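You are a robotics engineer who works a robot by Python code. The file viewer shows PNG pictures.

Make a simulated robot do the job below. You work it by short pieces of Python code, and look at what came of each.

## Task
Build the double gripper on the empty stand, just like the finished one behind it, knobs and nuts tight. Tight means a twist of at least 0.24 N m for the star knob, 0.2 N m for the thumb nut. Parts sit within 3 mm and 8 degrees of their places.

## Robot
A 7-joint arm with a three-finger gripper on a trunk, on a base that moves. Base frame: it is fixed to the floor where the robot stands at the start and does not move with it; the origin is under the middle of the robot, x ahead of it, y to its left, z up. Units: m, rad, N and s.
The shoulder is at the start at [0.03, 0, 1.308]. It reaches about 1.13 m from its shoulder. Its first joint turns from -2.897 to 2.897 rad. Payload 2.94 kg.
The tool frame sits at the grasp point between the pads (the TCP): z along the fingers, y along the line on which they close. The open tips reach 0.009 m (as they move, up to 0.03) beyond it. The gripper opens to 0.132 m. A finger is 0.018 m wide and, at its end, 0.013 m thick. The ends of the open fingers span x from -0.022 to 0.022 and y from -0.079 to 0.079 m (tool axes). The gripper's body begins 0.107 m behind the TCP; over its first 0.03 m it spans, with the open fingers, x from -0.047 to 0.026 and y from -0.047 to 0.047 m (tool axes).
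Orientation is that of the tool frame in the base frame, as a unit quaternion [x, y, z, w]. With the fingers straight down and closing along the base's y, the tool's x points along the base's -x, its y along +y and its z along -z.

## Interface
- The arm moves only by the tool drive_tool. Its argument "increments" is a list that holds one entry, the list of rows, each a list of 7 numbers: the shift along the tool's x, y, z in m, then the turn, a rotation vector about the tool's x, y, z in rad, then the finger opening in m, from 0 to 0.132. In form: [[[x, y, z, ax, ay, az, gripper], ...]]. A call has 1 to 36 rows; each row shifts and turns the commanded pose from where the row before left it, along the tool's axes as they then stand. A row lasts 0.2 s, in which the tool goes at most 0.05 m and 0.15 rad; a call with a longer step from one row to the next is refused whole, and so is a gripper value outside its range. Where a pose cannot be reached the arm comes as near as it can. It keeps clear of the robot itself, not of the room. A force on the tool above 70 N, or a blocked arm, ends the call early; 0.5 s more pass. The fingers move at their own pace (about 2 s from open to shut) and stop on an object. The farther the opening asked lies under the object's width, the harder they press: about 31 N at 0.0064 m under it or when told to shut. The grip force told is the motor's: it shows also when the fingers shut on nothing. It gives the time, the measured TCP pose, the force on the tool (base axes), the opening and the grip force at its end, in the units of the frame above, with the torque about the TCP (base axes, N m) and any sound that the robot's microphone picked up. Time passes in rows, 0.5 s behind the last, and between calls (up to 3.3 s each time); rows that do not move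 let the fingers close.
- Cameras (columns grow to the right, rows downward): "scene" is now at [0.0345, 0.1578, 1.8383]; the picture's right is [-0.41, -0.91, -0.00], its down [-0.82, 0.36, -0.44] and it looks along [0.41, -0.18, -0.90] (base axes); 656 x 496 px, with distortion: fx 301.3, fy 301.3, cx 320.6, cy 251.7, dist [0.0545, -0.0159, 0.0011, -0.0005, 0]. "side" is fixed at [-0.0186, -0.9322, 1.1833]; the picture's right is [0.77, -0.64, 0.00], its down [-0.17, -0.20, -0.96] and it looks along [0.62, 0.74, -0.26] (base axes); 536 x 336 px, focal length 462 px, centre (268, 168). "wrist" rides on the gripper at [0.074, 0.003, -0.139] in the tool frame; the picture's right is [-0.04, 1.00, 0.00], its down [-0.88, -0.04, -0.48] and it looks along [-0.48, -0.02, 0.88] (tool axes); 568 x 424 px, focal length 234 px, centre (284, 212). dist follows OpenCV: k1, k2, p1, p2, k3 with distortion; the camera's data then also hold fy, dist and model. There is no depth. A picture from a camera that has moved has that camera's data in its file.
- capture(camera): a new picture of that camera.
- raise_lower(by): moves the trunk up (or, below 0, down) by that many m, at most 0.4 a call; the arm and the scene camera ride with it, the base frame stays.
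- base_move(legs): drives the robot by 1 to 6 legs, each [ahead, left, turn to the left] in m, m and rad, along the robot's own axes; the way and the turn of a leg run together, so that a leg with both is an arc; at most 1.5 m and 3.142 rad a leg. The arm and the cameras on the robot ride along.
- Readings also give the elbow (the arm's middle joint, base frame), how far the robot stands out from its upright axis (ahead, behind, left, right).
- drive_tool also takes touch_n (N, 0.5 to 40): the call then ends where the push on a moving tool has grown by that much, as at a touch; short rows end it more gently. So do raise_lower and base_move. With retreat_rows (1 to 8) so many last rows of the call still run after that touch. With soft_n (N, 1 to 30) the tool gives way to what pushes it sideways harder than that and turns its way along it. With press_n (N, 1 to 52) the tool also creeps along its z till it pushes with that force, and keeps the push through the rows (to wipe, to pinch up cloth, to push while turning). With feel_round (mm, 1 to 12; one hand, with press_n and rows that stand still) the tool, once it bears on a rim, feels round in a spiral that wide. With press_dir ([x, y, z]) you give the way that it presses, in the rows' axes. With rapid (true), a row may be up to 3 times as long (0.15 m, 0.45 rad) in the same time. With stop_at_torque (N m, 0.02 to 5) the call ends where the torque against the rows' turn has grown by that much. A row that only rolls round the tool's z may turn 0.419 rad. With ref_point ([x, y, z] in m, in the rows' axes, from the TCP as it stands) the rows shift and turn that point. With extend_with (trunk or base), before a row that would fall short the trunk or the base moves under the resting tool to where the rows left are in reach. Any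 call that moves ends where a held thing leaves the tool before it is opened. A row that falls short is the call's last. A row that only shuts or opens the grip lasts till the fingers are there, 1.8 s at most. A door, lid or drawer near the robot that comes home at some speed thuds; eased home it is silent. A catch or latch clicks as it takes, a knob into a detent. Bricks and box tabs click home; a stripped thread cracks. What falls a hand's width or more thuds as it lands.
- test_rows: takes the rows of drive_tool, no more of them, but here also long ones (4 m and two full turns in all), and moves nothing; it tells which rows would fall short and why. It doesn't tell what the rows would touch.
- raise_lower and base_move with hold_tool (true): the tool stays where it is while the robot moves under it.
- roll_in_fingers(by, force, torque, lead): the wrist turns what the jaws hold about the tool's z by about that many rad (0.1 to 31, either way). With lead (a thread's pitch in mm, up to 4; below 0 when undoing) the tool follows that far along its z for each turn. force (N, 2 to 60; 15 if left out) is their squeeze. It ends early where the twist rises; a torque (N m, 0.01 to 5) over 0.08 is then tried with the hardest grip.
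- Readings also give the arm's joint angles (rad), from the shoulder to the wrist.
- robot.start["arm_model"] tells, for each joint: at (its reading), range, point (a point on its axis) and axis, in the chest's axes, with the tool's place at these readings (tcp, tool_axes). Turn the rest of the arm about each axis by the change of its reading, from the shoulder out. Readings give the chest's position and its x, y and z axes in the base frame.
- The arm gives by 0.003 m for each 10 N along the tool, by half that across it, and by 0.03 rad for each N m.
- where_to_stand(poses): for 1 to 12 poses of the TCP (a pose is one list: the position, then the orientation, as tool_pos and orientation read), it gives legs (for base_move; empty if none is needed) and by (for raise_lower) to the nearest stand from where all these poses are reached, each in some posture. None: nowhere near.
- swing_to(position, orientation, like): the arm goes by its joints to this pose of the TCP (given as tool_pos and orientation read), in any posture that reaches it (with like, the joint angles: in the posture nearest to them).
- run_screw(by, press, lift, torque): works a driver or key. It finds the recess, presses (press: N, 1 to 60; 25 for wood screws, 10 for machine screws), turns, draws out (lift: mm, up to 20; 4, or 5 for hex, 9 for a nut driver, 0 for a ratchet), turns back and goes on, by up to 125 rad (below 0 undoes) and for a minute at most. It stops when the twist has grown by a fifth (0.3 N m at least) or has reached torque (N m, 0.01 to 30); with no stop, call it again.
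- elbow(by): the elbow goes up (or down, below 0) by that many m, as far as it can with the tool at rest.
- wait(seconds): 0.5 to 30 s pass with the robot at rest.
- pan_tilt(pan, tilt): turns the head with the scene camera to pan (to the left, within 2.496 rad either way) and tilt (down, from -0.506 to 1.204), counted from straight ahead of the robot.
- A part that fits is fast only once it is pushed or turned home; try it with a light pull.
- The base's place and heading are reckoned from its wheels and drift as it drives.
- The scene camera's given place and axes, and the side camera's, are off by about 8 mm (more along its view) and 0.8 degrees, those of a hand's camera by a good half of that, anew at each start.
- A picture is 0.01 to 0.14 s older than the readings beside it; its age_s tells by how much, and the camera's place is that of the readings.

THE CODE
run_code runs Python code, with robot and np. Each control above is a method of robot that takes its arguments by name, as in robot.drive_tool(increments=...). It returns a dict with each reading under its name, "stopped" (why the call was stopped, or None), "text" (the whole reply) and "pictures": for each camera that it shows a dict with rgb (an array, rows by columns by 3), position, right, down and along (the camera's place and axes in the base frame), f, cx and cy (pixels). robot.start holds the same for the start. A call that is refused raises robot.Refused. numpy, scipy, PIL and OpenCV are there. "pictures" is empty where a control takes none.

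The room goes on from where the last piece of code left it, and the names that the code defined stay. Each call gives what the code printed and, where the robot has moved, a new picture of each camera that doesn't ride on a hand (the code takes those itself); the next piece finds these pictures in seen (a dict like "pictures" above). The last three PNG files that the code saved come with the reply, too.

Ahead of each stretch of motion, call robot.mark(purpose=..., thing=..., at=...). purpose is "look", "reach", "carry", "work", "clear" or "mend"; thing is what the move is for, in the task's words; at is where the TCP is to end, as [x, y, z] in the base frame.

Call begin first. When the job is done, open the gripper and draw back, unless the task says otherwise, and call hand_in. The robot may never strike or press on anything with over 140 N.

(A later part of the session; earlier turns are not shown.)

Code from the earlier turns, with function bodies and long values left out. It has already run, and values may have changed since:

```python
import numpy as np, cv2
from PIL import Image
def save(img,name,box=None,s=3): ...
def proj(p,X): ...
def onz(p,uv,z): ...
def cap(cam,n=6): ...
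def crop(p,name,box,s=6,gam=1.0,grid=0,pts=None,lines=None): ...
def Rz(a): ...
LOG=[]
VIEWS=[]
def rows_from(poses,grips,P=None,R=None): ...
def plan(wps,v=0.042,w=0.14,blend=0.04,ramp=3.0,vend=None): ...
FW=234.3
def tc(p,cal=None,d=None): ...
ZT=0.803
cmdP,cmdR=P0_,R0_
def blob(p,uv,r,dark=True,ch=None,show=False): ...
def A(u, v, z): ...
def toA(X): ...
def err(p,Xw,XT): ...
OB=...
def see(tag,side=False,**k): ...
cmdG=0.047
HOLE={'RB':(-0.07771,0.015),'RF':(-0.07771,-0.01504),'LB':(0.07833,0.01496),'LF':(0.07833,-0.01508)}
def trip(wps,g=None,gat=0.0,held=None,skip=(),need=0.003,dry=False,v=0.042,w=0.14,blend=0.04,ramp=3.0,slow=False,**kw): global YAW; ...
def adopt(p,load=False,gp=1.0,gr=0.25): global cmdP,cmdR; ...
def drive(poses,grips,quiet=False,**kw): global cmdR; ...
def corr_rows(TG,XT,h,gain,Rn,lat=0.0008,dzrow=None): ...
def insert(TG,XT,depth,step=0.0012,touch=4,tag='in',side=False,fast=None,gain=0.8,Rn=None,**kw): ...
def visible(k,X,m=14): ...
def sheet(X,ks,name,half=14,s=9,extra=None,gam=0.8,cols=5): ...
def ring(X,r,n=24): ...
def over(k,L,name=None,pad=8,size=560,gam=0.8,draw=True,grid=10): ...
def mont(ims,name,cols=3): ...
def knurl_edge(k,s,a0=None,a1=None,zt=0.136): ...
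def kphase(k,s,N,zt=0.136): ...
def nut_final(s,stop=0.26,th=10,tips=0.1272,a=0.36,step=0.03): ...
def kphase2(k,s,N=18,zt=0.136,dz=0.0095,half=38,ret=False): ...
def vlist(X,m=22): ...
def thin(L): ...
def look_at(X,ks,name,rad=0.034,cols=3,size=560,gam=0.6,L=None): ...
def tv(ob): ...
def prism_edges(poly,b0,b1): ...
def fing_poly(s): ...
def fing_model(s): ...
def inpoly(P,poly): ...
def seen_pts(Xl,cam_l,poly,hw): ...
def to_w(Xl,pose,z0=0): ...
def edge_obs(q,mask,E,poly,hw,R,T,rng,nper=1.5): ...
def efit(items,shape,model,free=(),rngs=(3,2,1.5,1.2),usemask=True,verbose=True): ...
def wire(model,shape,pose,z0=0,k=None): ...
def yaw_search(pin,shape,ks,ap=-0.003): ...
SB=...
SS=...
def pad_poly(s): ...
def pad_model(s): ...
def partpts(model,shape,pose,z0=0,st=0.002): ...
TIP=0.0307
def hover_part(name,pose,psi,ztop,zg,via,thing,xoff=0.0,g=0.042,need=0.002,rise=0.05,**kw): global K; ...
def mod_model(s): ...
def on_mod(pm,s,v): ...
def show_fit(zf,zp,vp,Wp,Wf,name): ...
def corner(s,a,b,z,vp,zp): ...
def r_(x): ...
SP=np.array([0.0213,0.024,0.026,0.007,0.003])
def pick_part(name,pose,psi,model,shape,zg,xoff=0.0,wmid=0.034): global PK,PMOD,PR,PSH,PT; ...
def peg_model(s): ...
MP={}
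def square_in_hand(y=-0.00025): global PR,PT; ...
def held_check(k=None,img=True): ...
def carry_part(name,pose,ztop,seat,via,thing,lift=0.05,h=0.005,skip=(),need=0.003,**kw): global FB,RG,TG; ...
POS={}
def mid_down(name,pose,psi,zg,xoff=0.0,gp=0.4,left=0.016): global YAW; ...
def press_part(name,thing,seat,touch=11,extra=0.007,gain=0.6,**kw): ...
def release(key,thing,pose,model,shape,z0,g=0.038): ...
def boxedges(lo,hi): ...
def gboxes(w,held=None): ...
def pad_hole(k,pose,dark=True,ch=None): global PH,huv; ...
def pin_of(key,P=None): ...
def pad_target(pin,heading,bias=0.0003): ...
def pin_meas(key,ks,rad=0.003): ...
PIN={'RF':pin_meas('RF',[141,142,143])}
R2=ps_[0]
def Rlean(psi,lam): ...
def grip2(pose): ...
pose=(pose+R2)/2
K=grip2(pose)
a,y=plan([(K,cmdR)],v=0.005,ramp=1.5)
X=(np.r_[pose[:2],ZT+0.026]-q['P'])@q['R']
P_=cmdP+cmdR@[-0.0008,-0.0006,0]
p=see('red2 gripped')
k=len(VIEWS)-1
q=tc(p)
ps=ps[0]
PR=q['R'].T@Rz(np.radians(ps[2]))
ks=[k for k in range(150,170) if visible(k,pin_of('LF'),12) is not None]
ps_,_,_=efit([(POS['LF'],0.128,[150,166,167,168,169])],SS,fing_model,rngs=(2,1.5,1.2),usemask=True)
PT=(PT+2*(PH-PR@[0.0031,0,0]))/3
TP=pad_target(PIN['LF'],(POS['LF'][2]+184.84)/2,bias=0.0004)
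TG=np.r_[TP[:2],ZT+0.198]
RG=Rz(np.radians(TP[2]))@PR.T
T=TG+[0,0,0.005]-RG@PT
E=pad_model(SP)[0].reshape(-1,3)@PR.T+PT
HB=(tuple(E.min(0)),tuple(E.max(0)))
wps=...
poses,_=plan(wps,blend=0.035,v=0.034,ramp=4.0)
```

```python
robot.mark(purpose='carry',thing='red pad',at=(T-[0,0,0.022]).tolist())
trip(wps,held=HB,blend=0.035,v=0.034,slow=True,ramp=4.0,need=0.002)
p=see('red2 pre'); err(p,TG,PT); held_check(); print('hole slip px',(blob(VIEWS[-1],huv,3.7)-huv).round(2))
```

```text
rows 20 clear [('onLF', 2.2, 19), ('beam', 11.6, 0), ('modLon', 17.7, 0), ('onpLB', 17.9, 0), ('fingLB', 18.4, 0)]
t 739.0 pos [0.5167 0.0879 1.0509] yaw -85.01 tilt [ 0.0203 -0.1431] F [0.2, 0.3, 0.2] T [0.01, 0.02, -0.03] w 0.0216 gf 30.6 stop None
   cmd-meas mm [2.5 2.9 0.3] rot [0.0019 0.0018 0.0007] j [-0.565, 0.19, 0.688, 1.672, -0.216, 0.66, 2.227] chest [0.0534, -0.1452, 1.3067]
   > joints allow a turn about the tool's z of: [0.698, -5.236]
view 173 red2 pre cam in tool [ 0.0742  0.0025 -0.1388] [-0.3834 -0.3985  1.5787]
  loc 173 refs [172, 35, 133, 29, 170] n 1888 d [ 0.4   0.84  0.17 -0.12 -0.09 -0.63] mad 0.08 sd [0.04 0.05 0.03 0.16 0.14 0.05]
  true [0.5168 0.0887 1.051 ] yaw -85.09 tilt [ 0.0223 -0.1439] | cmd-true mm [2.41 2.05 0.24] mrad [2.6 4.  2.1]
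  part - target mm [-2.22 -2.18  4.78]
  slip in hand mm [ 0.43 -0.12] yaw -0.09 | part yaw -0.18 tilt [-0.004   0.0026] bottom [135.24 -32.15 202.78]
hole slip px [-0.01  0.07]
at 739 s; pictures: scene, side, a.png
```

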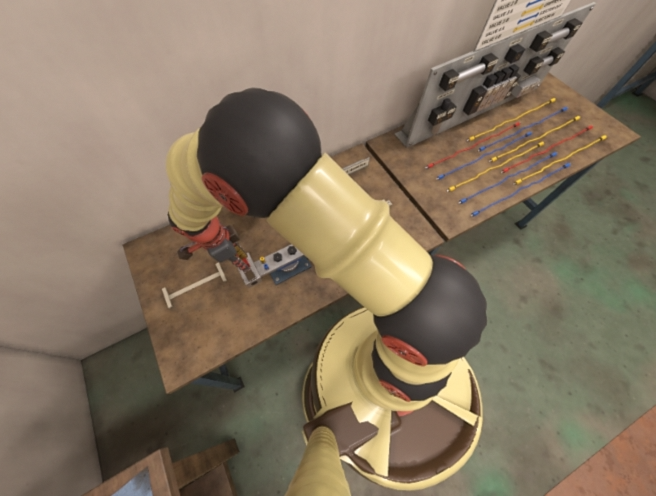

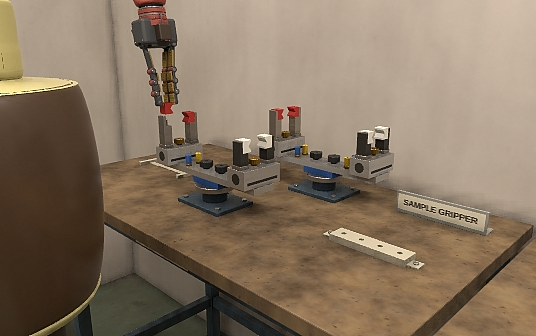

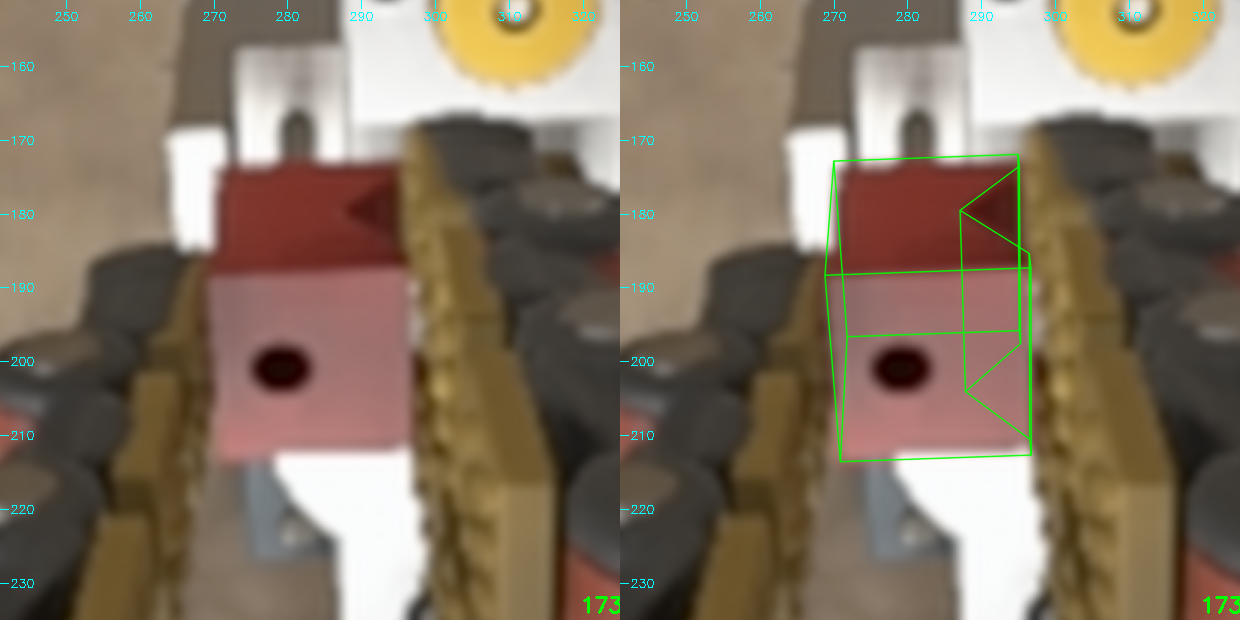

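```python
poses,_=corr_rows(TG,PT,0.003,0.8,None); drive(poses+[poses[-1]],cmdG,quiet=True); p=see('red2 al'); e=err(p,TG,PT); held_check()
```

```text
view 174 red2 al cam in tool [ 0.0738  0.0042 -0.1393] [-0.3828 -0.4003  1.5791]
  loc 174 refs [172, 173, 29, 27, 35] n 2469 d [ 0.38  0.67 -0.47  0.64  0.21  0.18] mad 0.07 sd [0.03 0.04 0.02 0.14 0.1  0.04]
  true [0.5206 0.0914 1.0493] yaw -85.11 tilt [ 0.0208 -0.144 ] | cmd-true mm [-1.97 -0.86 -0.12] mrad [2.1 1.6 1.9]
  part - target mm [1.45 0.42 3.12]
  slip in hand mm [ 0.48 -0.15] yaw -0.12 | part yaw -0.19 tilt [-0.0026  0.0027] bottom [137.53 -28.28 201.12]
at 740 s; pictures: scene, side, a.png
```

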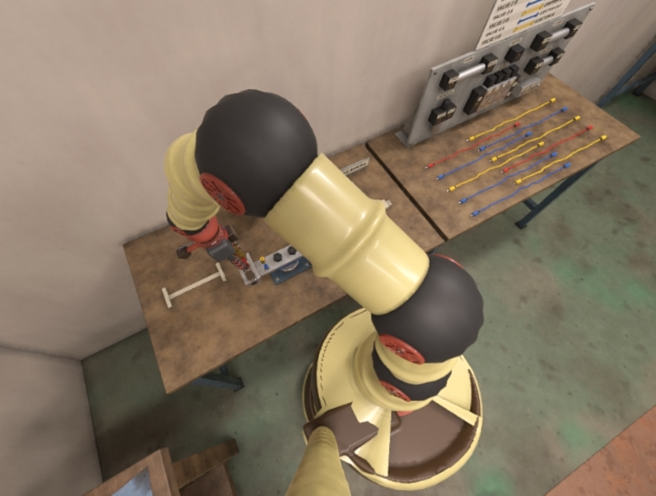

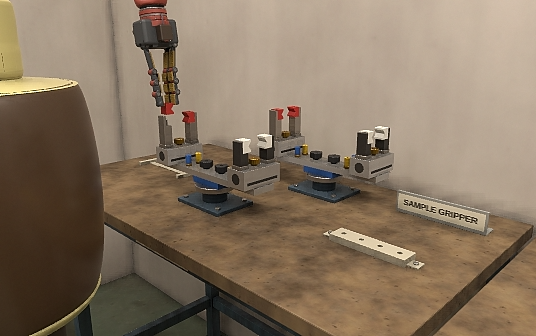

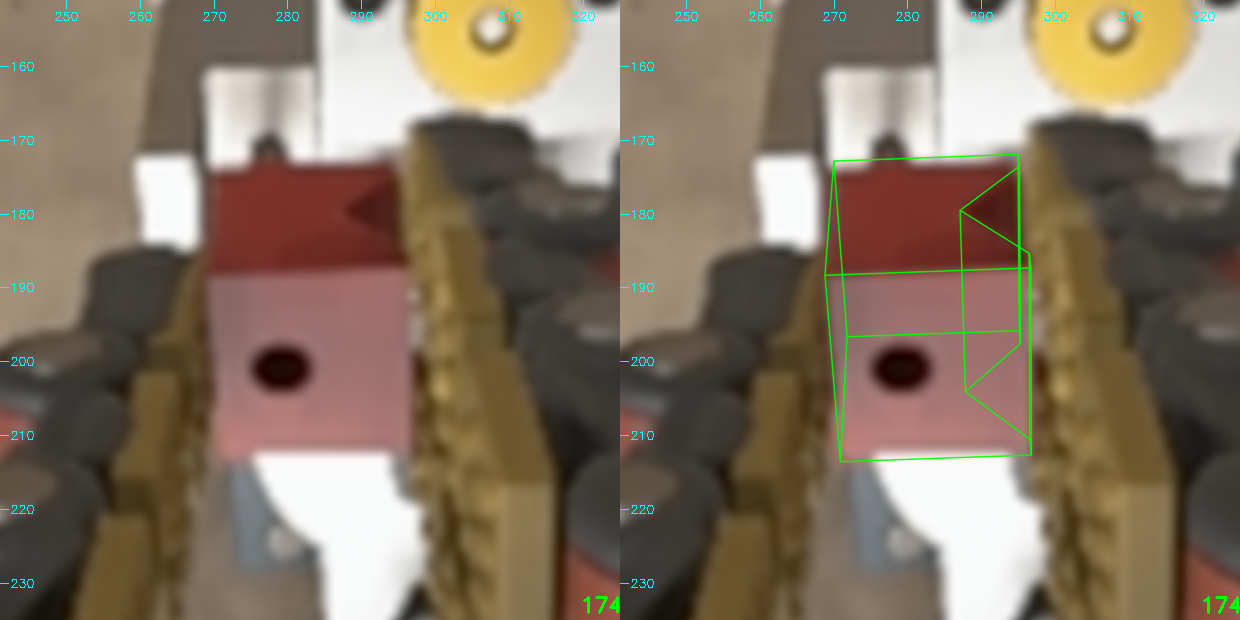

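```python
p,e=insert(TG,PT,0.004,step=0.0013,touch=3,tag='red2 by plate',gain=0.45); held_check(); print('hole slip px',(blob(VIEWS[-1],huv,3.7)-huv).round(2))
```

```text
t 741.6 pos [0.5202 0.0903 1.0417] yaw -85.01 tilt [ 0.0203 -0.1431] F [0.7, 0.6, 0.0] T [0.01, -0.02, 0.04] w 0.0216 gf 31.0 stop None
   cmd-meas mm [-0.3  0.9  0.4] rot [ 0.0007  0.0004 -0.0003] j [-0.569, 0.209, 0.691, 1.656, -0.22, 0.649, 2.232] chest [0.0534, -0.1452, 1.3067]
   > joints allow a turn about the tool's z of: [0.698, -5.236]
view 175 red2 by plate cam in tool [ 0.0738  0.0008 -0.1391] [-0.3835 -0.4012  1.5775]
  loc 175 refs [172, 174, 173, 35, 29] n 3325 d [ 1.04  2.14 -0.09  1.56 -1.1  -0.94] mad 0.07 sd [0.03 0.03 0.02 0.12 0.09 0.04]
  true [0.5191 0.0917 1.042 ] yaw -85.10 tilt [ 0.0216 -0.1442] | cmd-true mm [ 0.85 -0.53  0.12] mrad [1.8 1.9 1.3]
  part - target mm [-0.01  0.75 -4.2 ]
  slip in hand mm [ 0.5  -0.17] yaw 0.03 | part yaw -0.19 tilt [-0.0033  0.0029] bottom [137.97 -29.71 193.8 ]
hole slip px [-0.05  0.08]
at 742 s; pictures: scene, side, a.png
```

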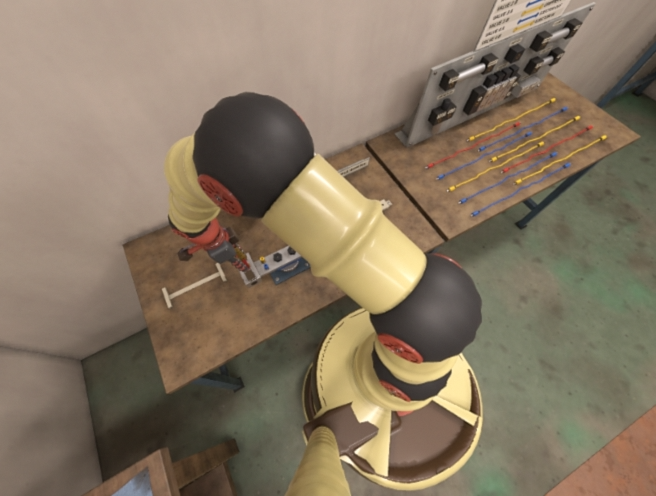

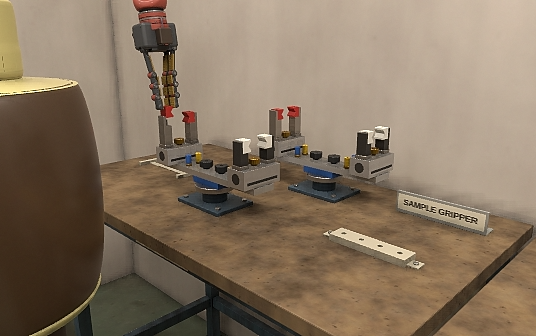

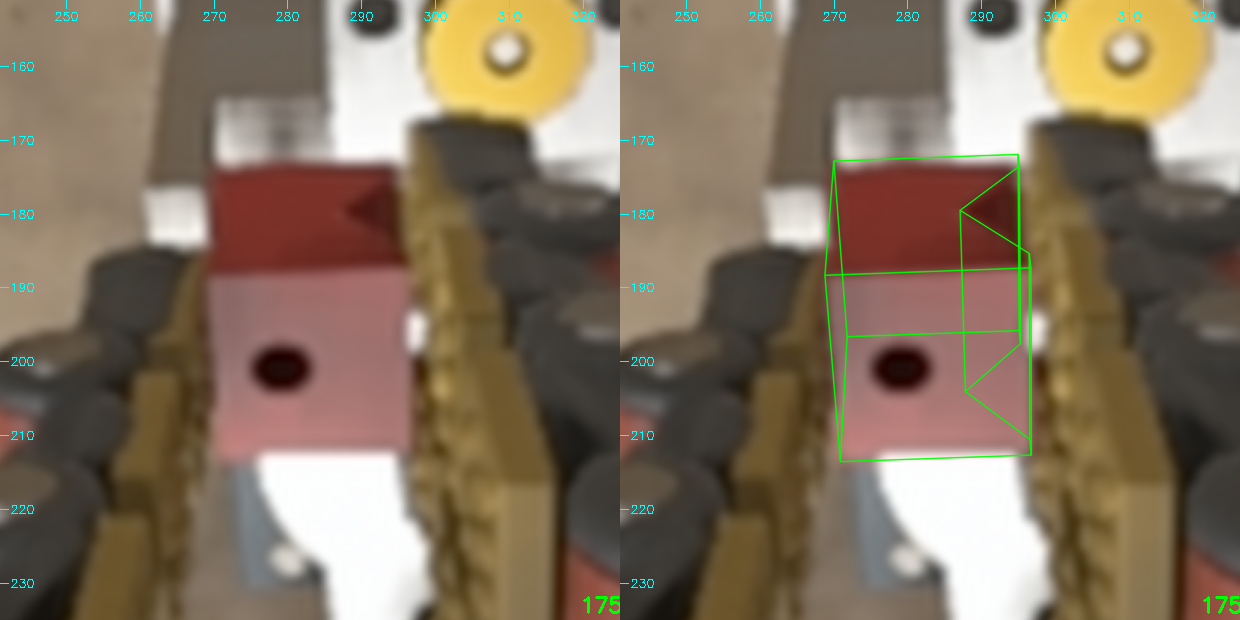

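```python
robot.mark(purpose='work',thing='red pad',at=(TG-[0,0,0.018]-cmdR@PT).tolist())
p,e=insert(TG,PT,0.0172,step=0.001,touch=3,tag='red2 on pin',gain=0.6); held_check(); print('hole slip px',(blob(VIEWS[-1],huv,3.7)-huv).round(2))
```

```text
t 744.7 pos [0.5203 0.0892 1.0286] yaw -85.01 tilt [ 0.0203 -0.1431] F [-0.4, 0.0, 0.2] T [-0.01, 0.07, 0.04] w 0.0216 gf 30.5 stop None
   cmd-meas mm [-1.2  2.  -0.6] rot [ 0.0002 -0.     -0.0006] j [-0.565, 0.23, 0.703, 1.649, -0.225, 0.627, 2.238] chest [0.0533, -0.1452, 1.3067]
   > joints allow a turn about the tool's z of: [0.698, -5.236]
view 176 red2 on pin cam in tool [ 0.074   0.0034 -0.139 ] [-0.3817 -0.3973  1.579 ]
  loc 176 refs [175, 170, 173, 174, 35] n 3880 d [-1.3   1.02  0.05 -1.39  1.16 -0.89] mad 0.06 sd [0.02 0.03 0.02 0.11 0.07 0.03]
  true [0.5196 0.0905 1.0286] yaw -85.11 tilt [ 0.0207 -0.1434] | cmd-true mm [-0.5   0.79 -0.6 ] mrad [0.5 0.6 1.2]
  part - target mm [  0.44  -0.45 -17.6 ]
  slip in hand mm [ 0.53 -0.2 ] yaw 0.03 | part yaw -0.20 tilt [-0.0024  0.0021] bottom [136.74 -29.36 180.4 ]
hole slip px [-0.03  0.07]
at 745 s; pictures: scene, side, a.png
```

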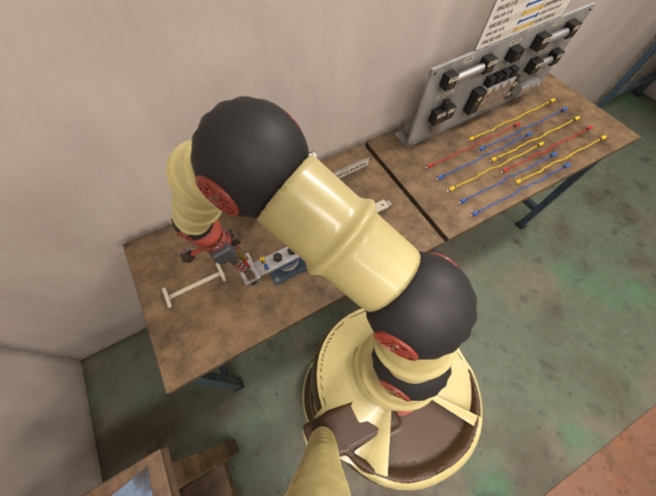

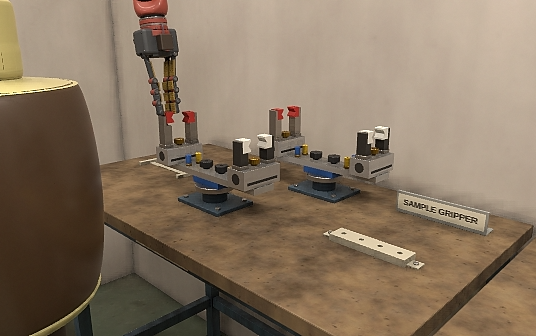

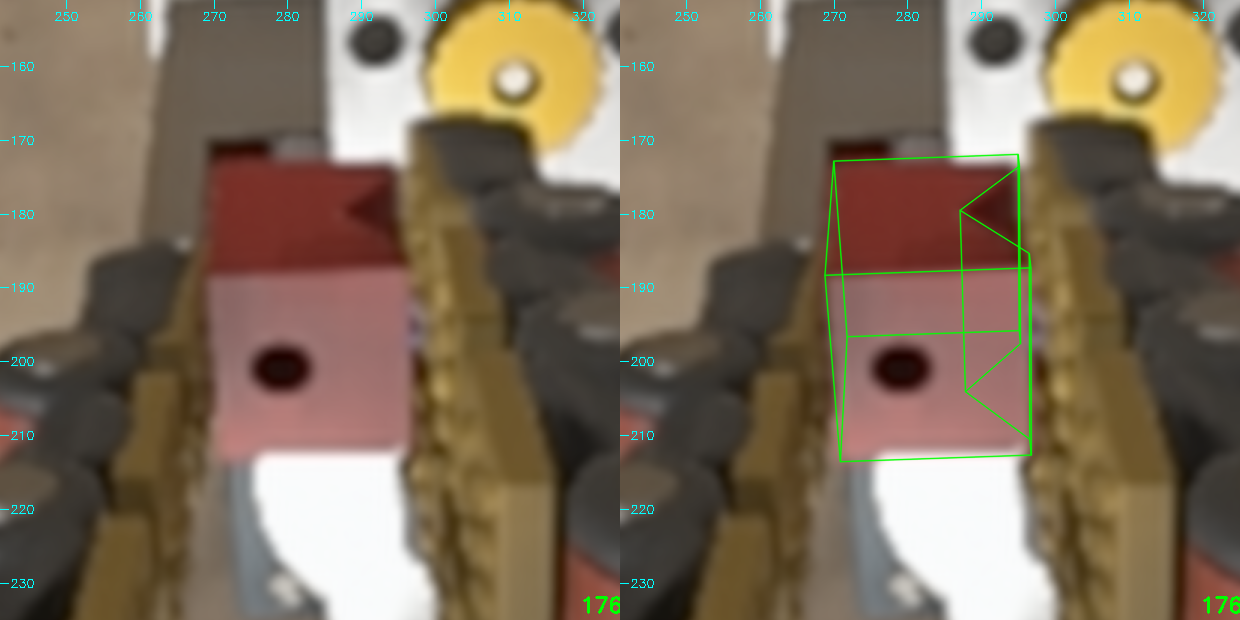

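```python
adopt(VIEWS[-1],True)
robot.mark(purpose='clear',thing='red pad',at=(cmdP+[0,0,0.06]).tolist())
r=drive([(cmdP,cmdR)],0.028)
p=see('red2 released'); k=len(VIEWS)-1; q=tc(p)
def pad_model_z(s):
    E,poly,hw=pad_model(s[:5]); return E+[0,0,s[5]],[(a,z+s[5]) for a,z in poly],hw
ps,sh,_=efit([(TP,0.174,[k])],np.r_[SP,0.0],pad_model_z,free=[5],rngs=(3,2,1.5,1.2),usemask=False); print(toA(np.r_[ps[0][:2],ZT])*1e3)
mont([over(k,wire(pad_model,SP,TP,0.174)+wire(fing_model,SS,POS['LF'],0.128),pad=12,size=620,draw=d) for d in(False,True)],'a.png',2)
crop(cap('side',16),'b.png',(140,85,215,170),12,0.8,10)
```

```text
t 745.7 pos [0.5191 0.0888 1.0293] yaw -85.02 tilt [ 0.0176 -0.1461] F [-1.3, 1.4, 2.0] T [0.05, 0.11, 0.01] w 0.0277 gf 0.8 stop None
   cmd-meas mm [ 0.5  1.7 -0.8] rot [ 0.0031 -0.0034 -0.001 ] j [-0.565, 0.232, 0.703, 1.646, -0.223, 0.63, 2.236] chest [0.0531, -0.1452, 1.3067]
   > mean force: [-0.32, 0.08, 1.62]
   > joints allow a turn about the tool's z of: [0.698, -5.236]
view 177 red2 released cam in tool [ 0.0758  0.0029 -0.1377] [-0.3816 -0.3972  1.5801]
  loc 177 refs [176, 175, 170, 174, 173] n 4528 d [0.47 0.63 1.03 0.65 0.78 0.54] mad 0.06 sd [0.02 0.03 0.02 0.1  0.07 0.03]
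  true [0.5194 0.0912 1.0287] yaw -85.10 tilt [ 0.0188 -0.1441] | cmd-true mm [ 0.19 -0.75 -0.18] mrad [ 1.1 -2.   0.4]
  n 68 mad 0.15 shape [21.3  24.   26.    7.    3.   -4.97] poses [[0.5187, 0.08078, 185.66]]
[134.38158639 -31.01170399   0.        ]
at 746 s; pictures: scene, side, a.png, b.png
```

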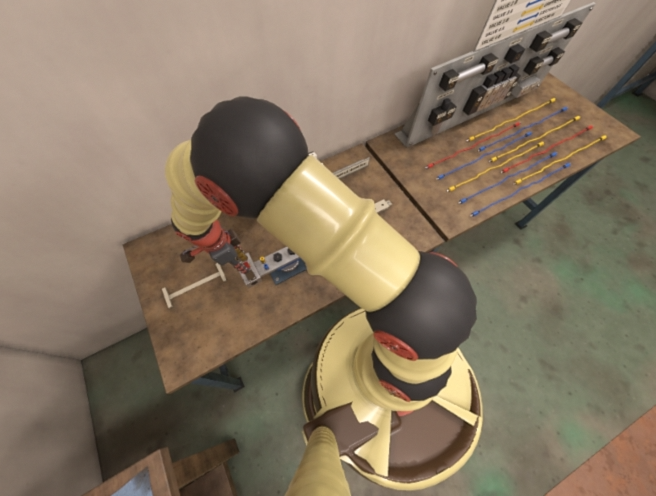

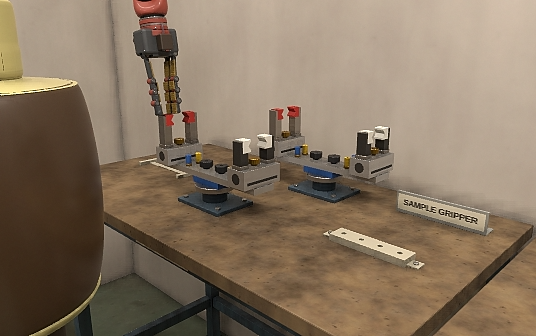

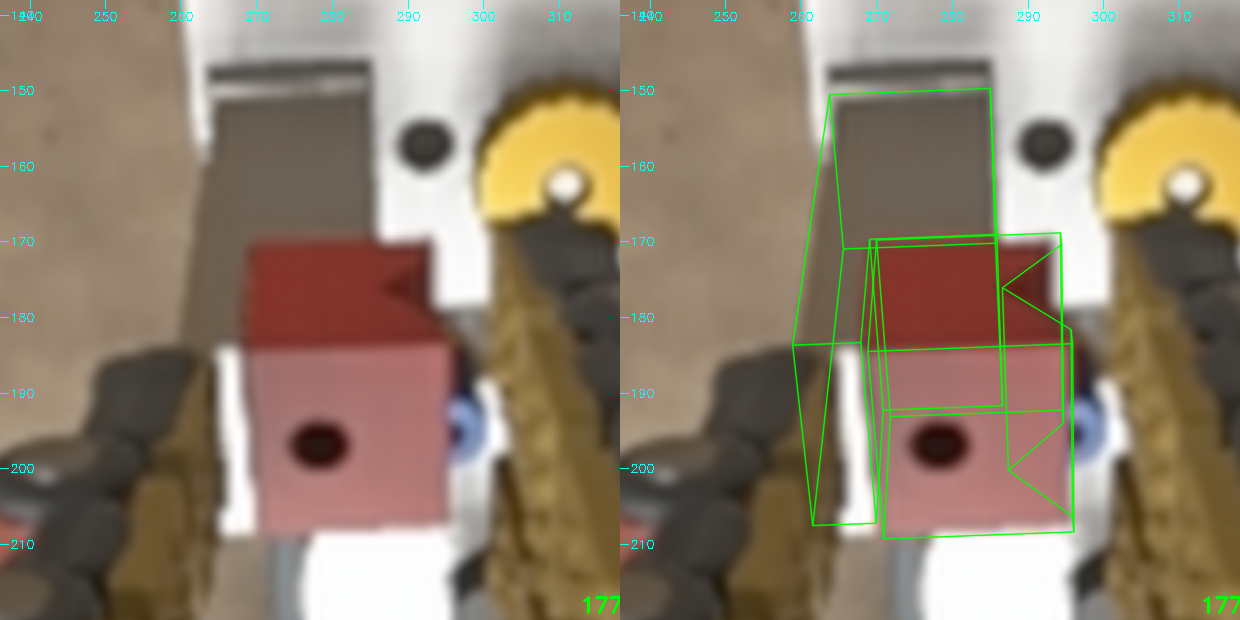

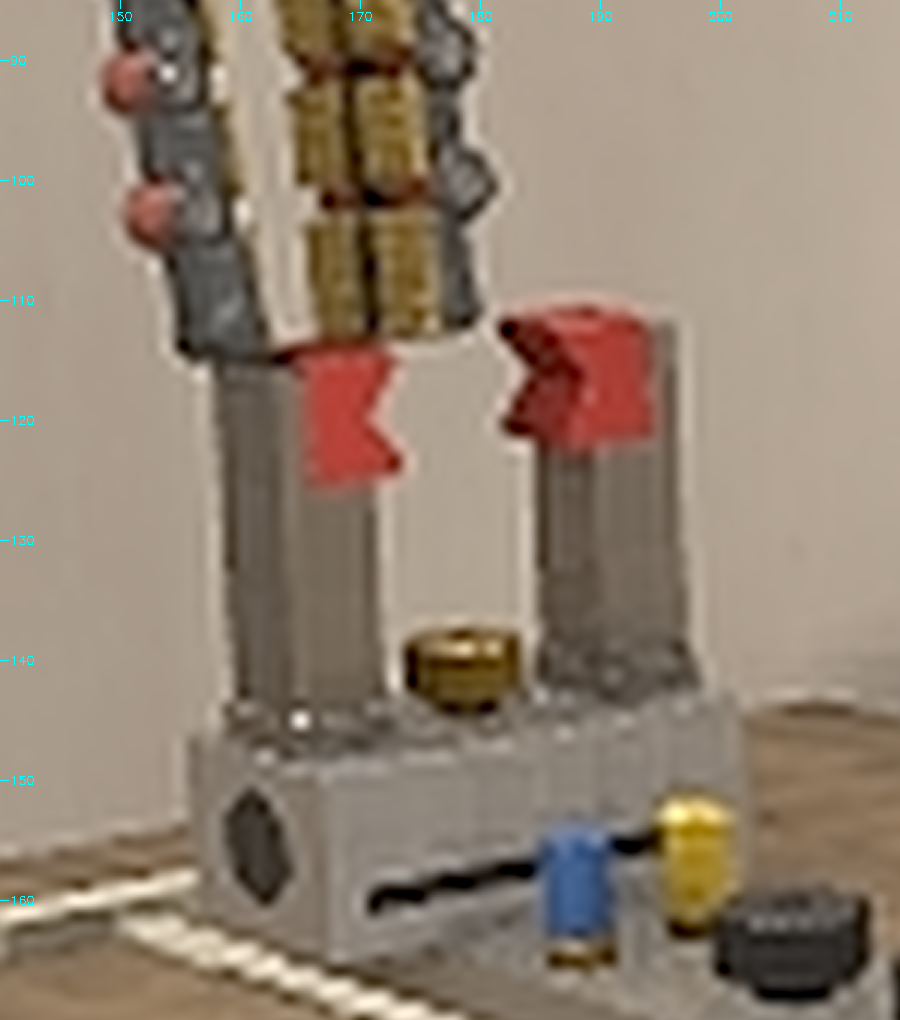

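```python
adopt(VIEWS[-1],True); OB['onpLF']=partpts(pad_model,SP,TP,0.174)
END=np.array([0.50,0.125,1.15])
robot.mark(purpose='clear',thing='double gripper',at=END.tolist())
trip([(cmdP+[0,0,0.055],cmdR),(END,cmdR)],g=0.08,gat=0.35,blend=0.03,v=0.03,ramp=4.0,skip=('onLF','onpLF'))
p=see('final'); save(p['rgb'],'a.png',s=2.4)
ps_=cap('side',16); crop(ps_,'b.png',(145,95,405,225),6,0.8,10)
```

```text
rows 9 clear [('onpLB', 22.5, 0), ('fingLB', 39.3, 0), ('modLon', 57.3, 0), ('nutLon', 62.6, 0)]
t 747.9 pos [0.4984 0.1226 1.1491] yaw -85.02 tilt [ 0.0174 -0.1405] F [1.0, 0.2, -0.2] T [-0.02, 0.0, 0.01] w 0.0803 gf 0.1 stop None
   cmd-meas mm [1.6 2.4 0.9] rot [-0.0032 -0.004  -0.0012] j [-0.639, 0.08, 0.593, 1.684, -0.162, 0.857, 2.232] chest [0.0534, -0.1443, 1.3063]
   > joints allow a turn about the tool's z of: [0.698, -5.236]
view 178 final cam in tool [ 0.0736  0.0035 -0.1388] [-0.3821 -0.3974  1.578 ]
  loc 178 refs [170, 35, 114, 177, 29] n 2758 d [-0.68  1.63 -0.43 -0.58  0.6   0.58] mad 0.10 sd [0.05 0.07 0.03 0.18 0.13 0.04]
  true [0.4984 0.124  1.1485] yaw -84.99 tilt [ 0.0184 -0.1403] | cmd-true mm [1.55 1.05 1.54] mrad [-3.3 -3.  -1.7]
at 748 s; pictures: scene, side, a.png, b.png
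```

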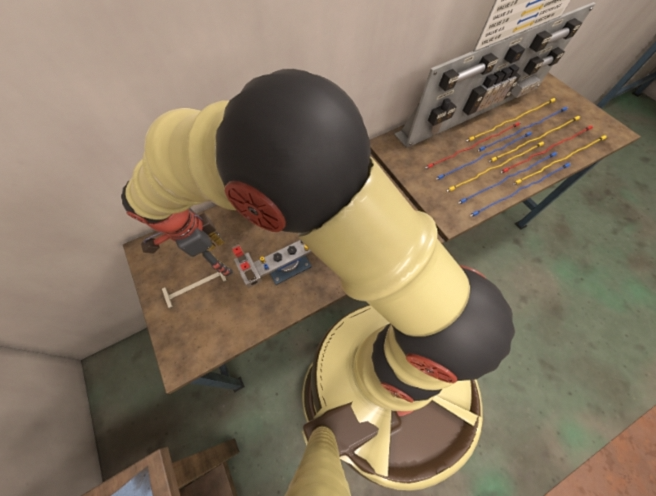

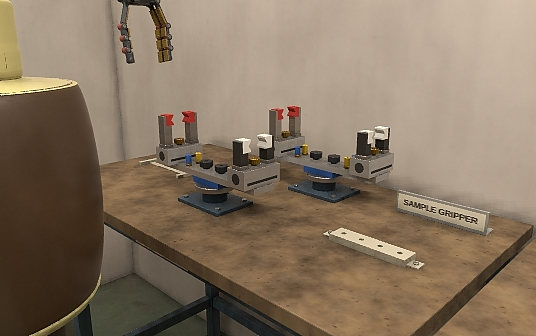

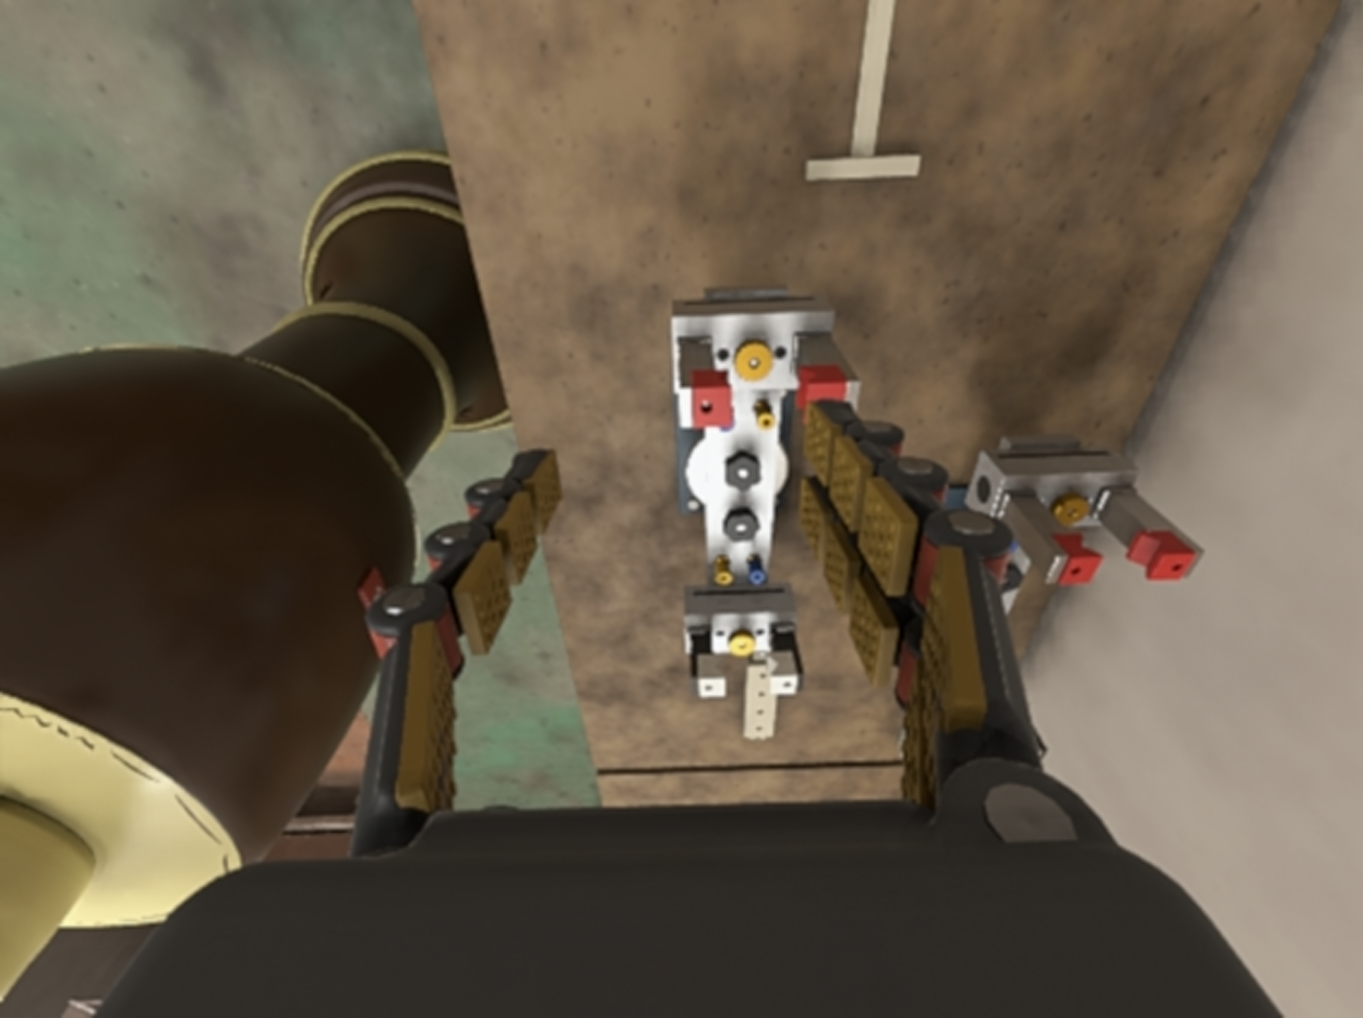

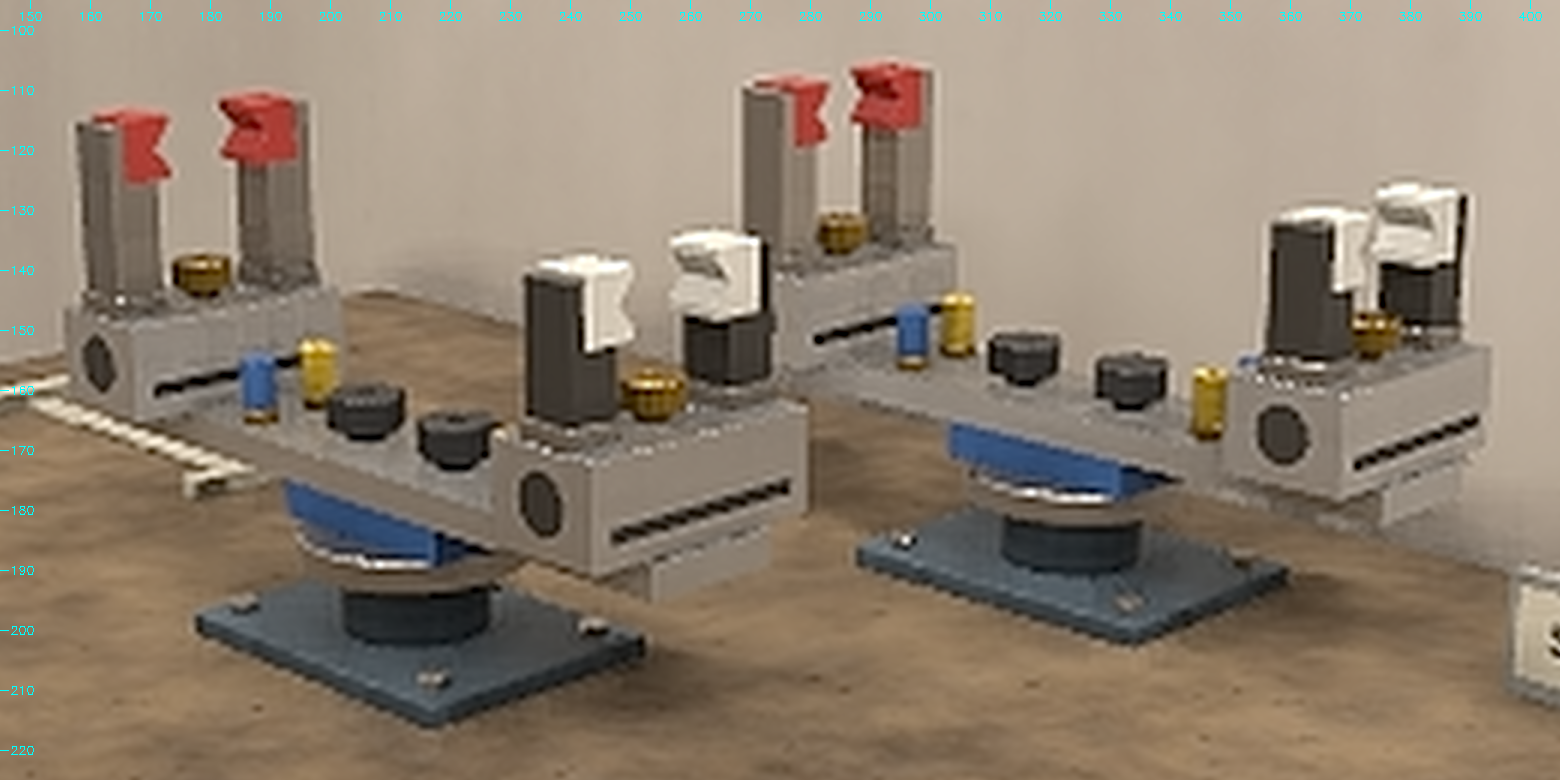

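```python
print([(l['r']['t'],x) for l in LOG for x in l['r']['text'].split('\n') if x.startswith('heard')])
q=tc(VIEWS[178]); L=[]
for s in 'LR':
    L+=wire(mod_model,[0],MP[s],0.08)
    for e in(-1,1):
        L+=wire(fing_model,SS if s=='L' else SB,on_mod(MP[s],e,0.038),0.128)+wire(pad_model,SP,on_mod(MP[s],e,0.0309),0.174 if s=='L' else 0.154)
for h in HOLE: L.append(ring(A(*HOLE[h],0.106),0.006))
a=crop(VIEWS[178],None,(270,110,370,300),6,0.8,10); b=crop(VIEWS[178],None,(270,110,370,300),6,0.8,10,lines=[proj(q,l) for l in L]); Image.fromarray(np.hstack([a,b])).save('a.png')
X0=to_w(np.array([[0.0031,0,0.026]]),TP,0.174)[0]
for k in(177,178):
    qq=tc(VIEWS[k]); uv=blob(VIEWS[k],proj(qq,X0)[0],0.003*FW/((X0-qq['position'])@qq['along'])); print(k,'hole at seat height',(toA(onz(qq,uv,X0[2]))*1e3).round(2),'pin',(toA(PIN['LF'])*1e3).round(2)[:2])
s0=robot.start['pictures']['side']['rgb'].astype(float); d=np.abs(ps_['f32']*s0.mean()/ps_['f32'].mean()-s0).max(2)
Image.fromarray(cv2.resize(np.vstack([s0,np.clip(np.repeat(d[...,None],3,2)*3,0,255)]).astype(np.uint8),None,fx=2,fy=2)).save('b.png')
```

```text
[(230.3, 'heard: snap'), (233.5, 'heard: pop'), (238.2, 'heard: snap'), (257.7, 'heard: snap'), (258.8, 'heard: pop'), (274.5, 'heard: snap'), (298.0, 'heard: snap'), (300.2, 'heard: pop'), (305.3, 'heard: snap'), (326.9, 'heard: snap')]
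177 hole at seat height [137.3  -33.52 200.  ] pin [137.23 -33.26]
178 hole at seat height [136.89 -33.05 200.  ] pin [137.23 -33.26]
at 748 s; pictures: a.png, b.png
```

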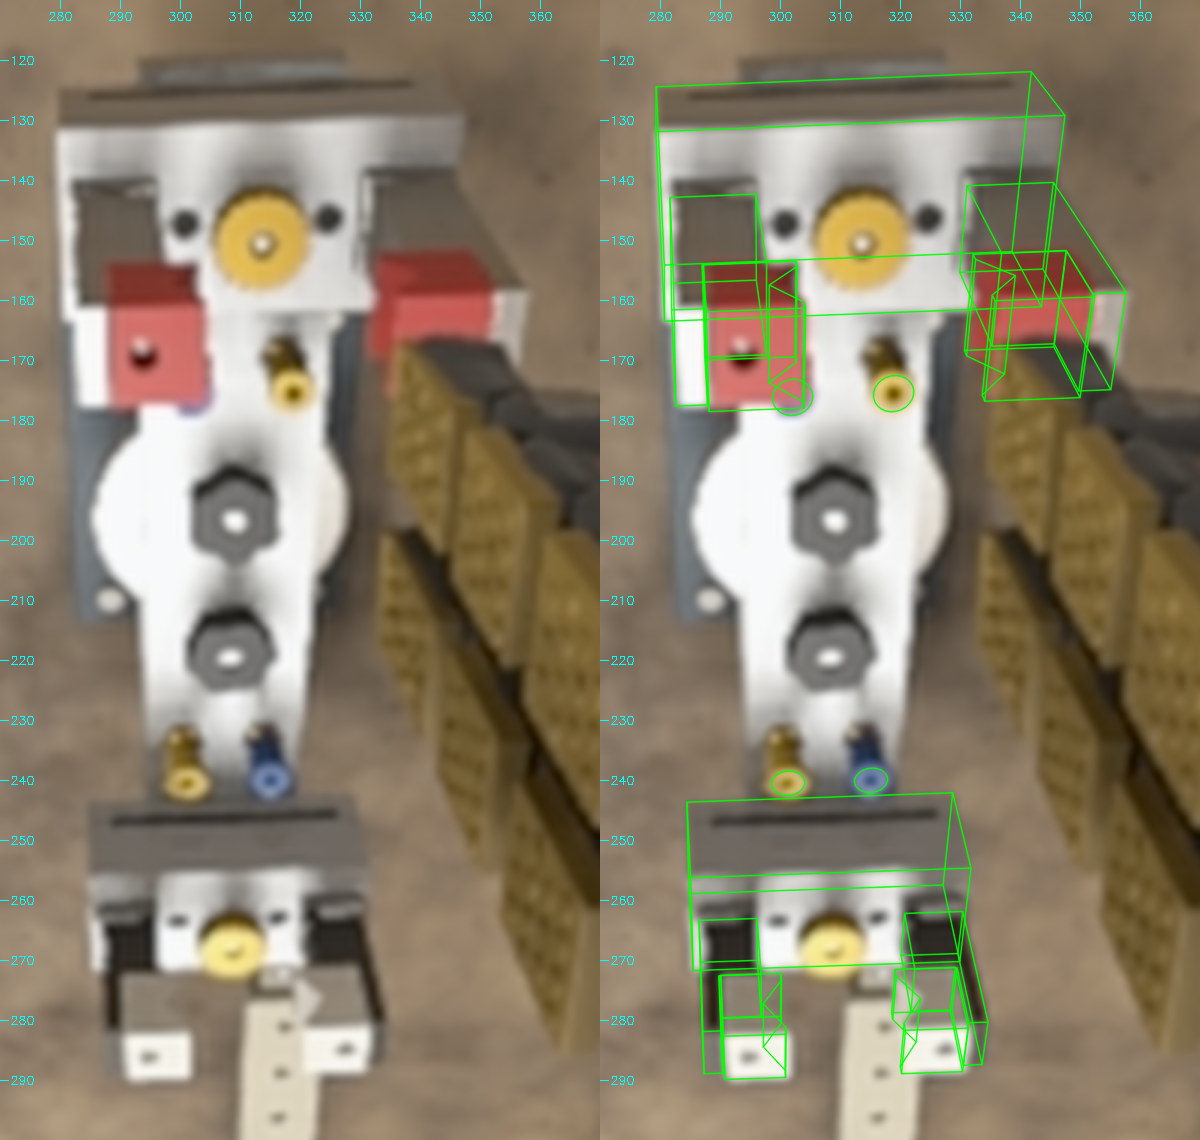

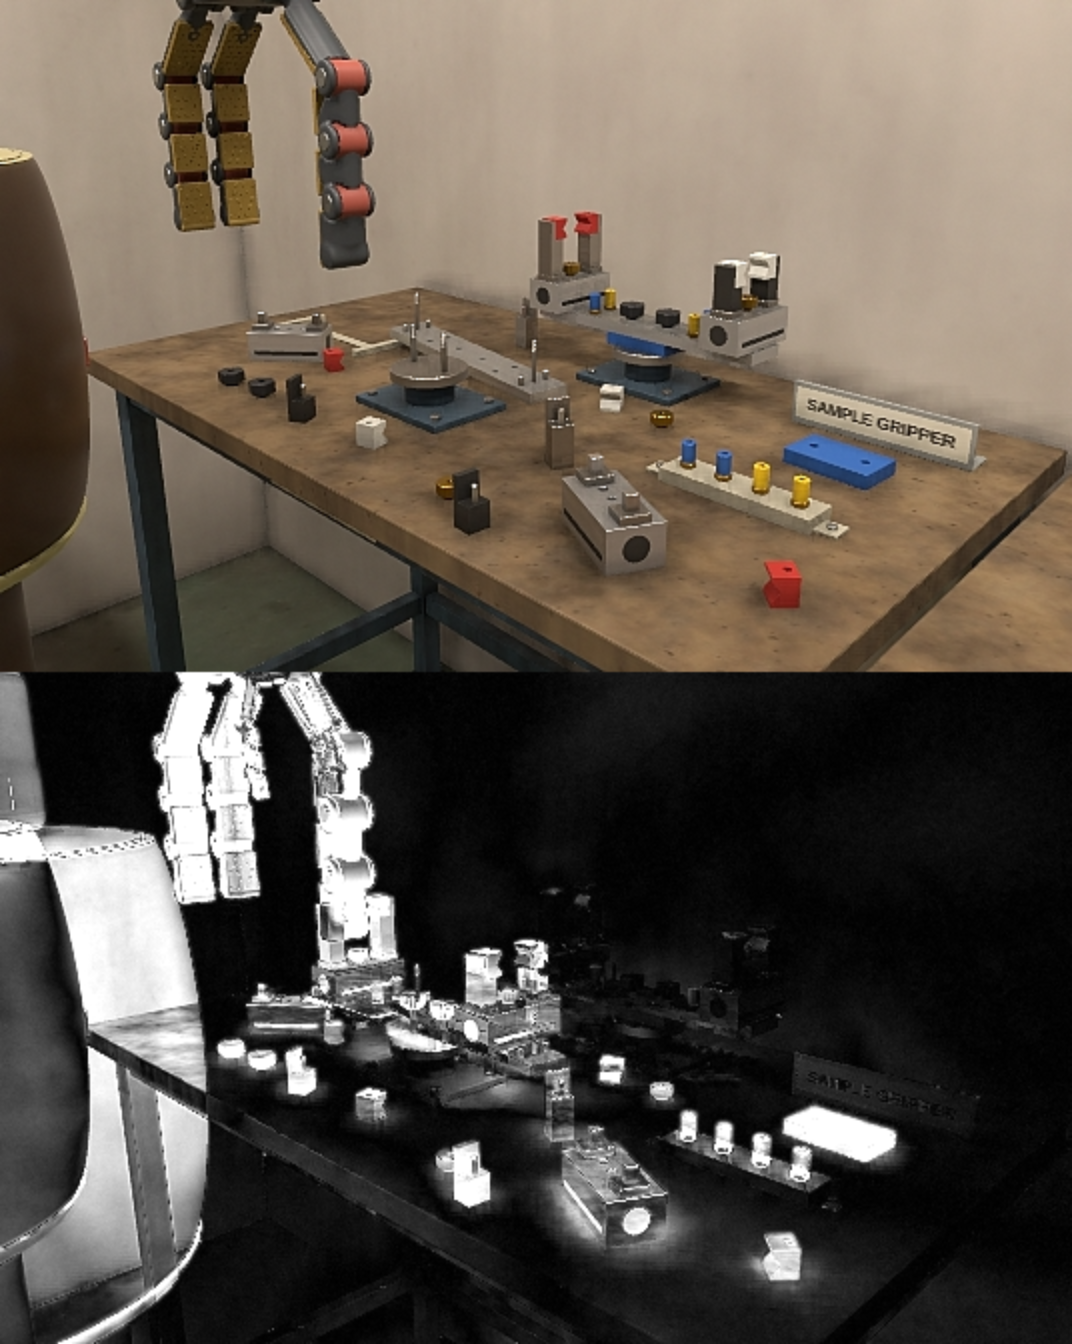

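Request:
hand_in()

```text
Handed in.
```

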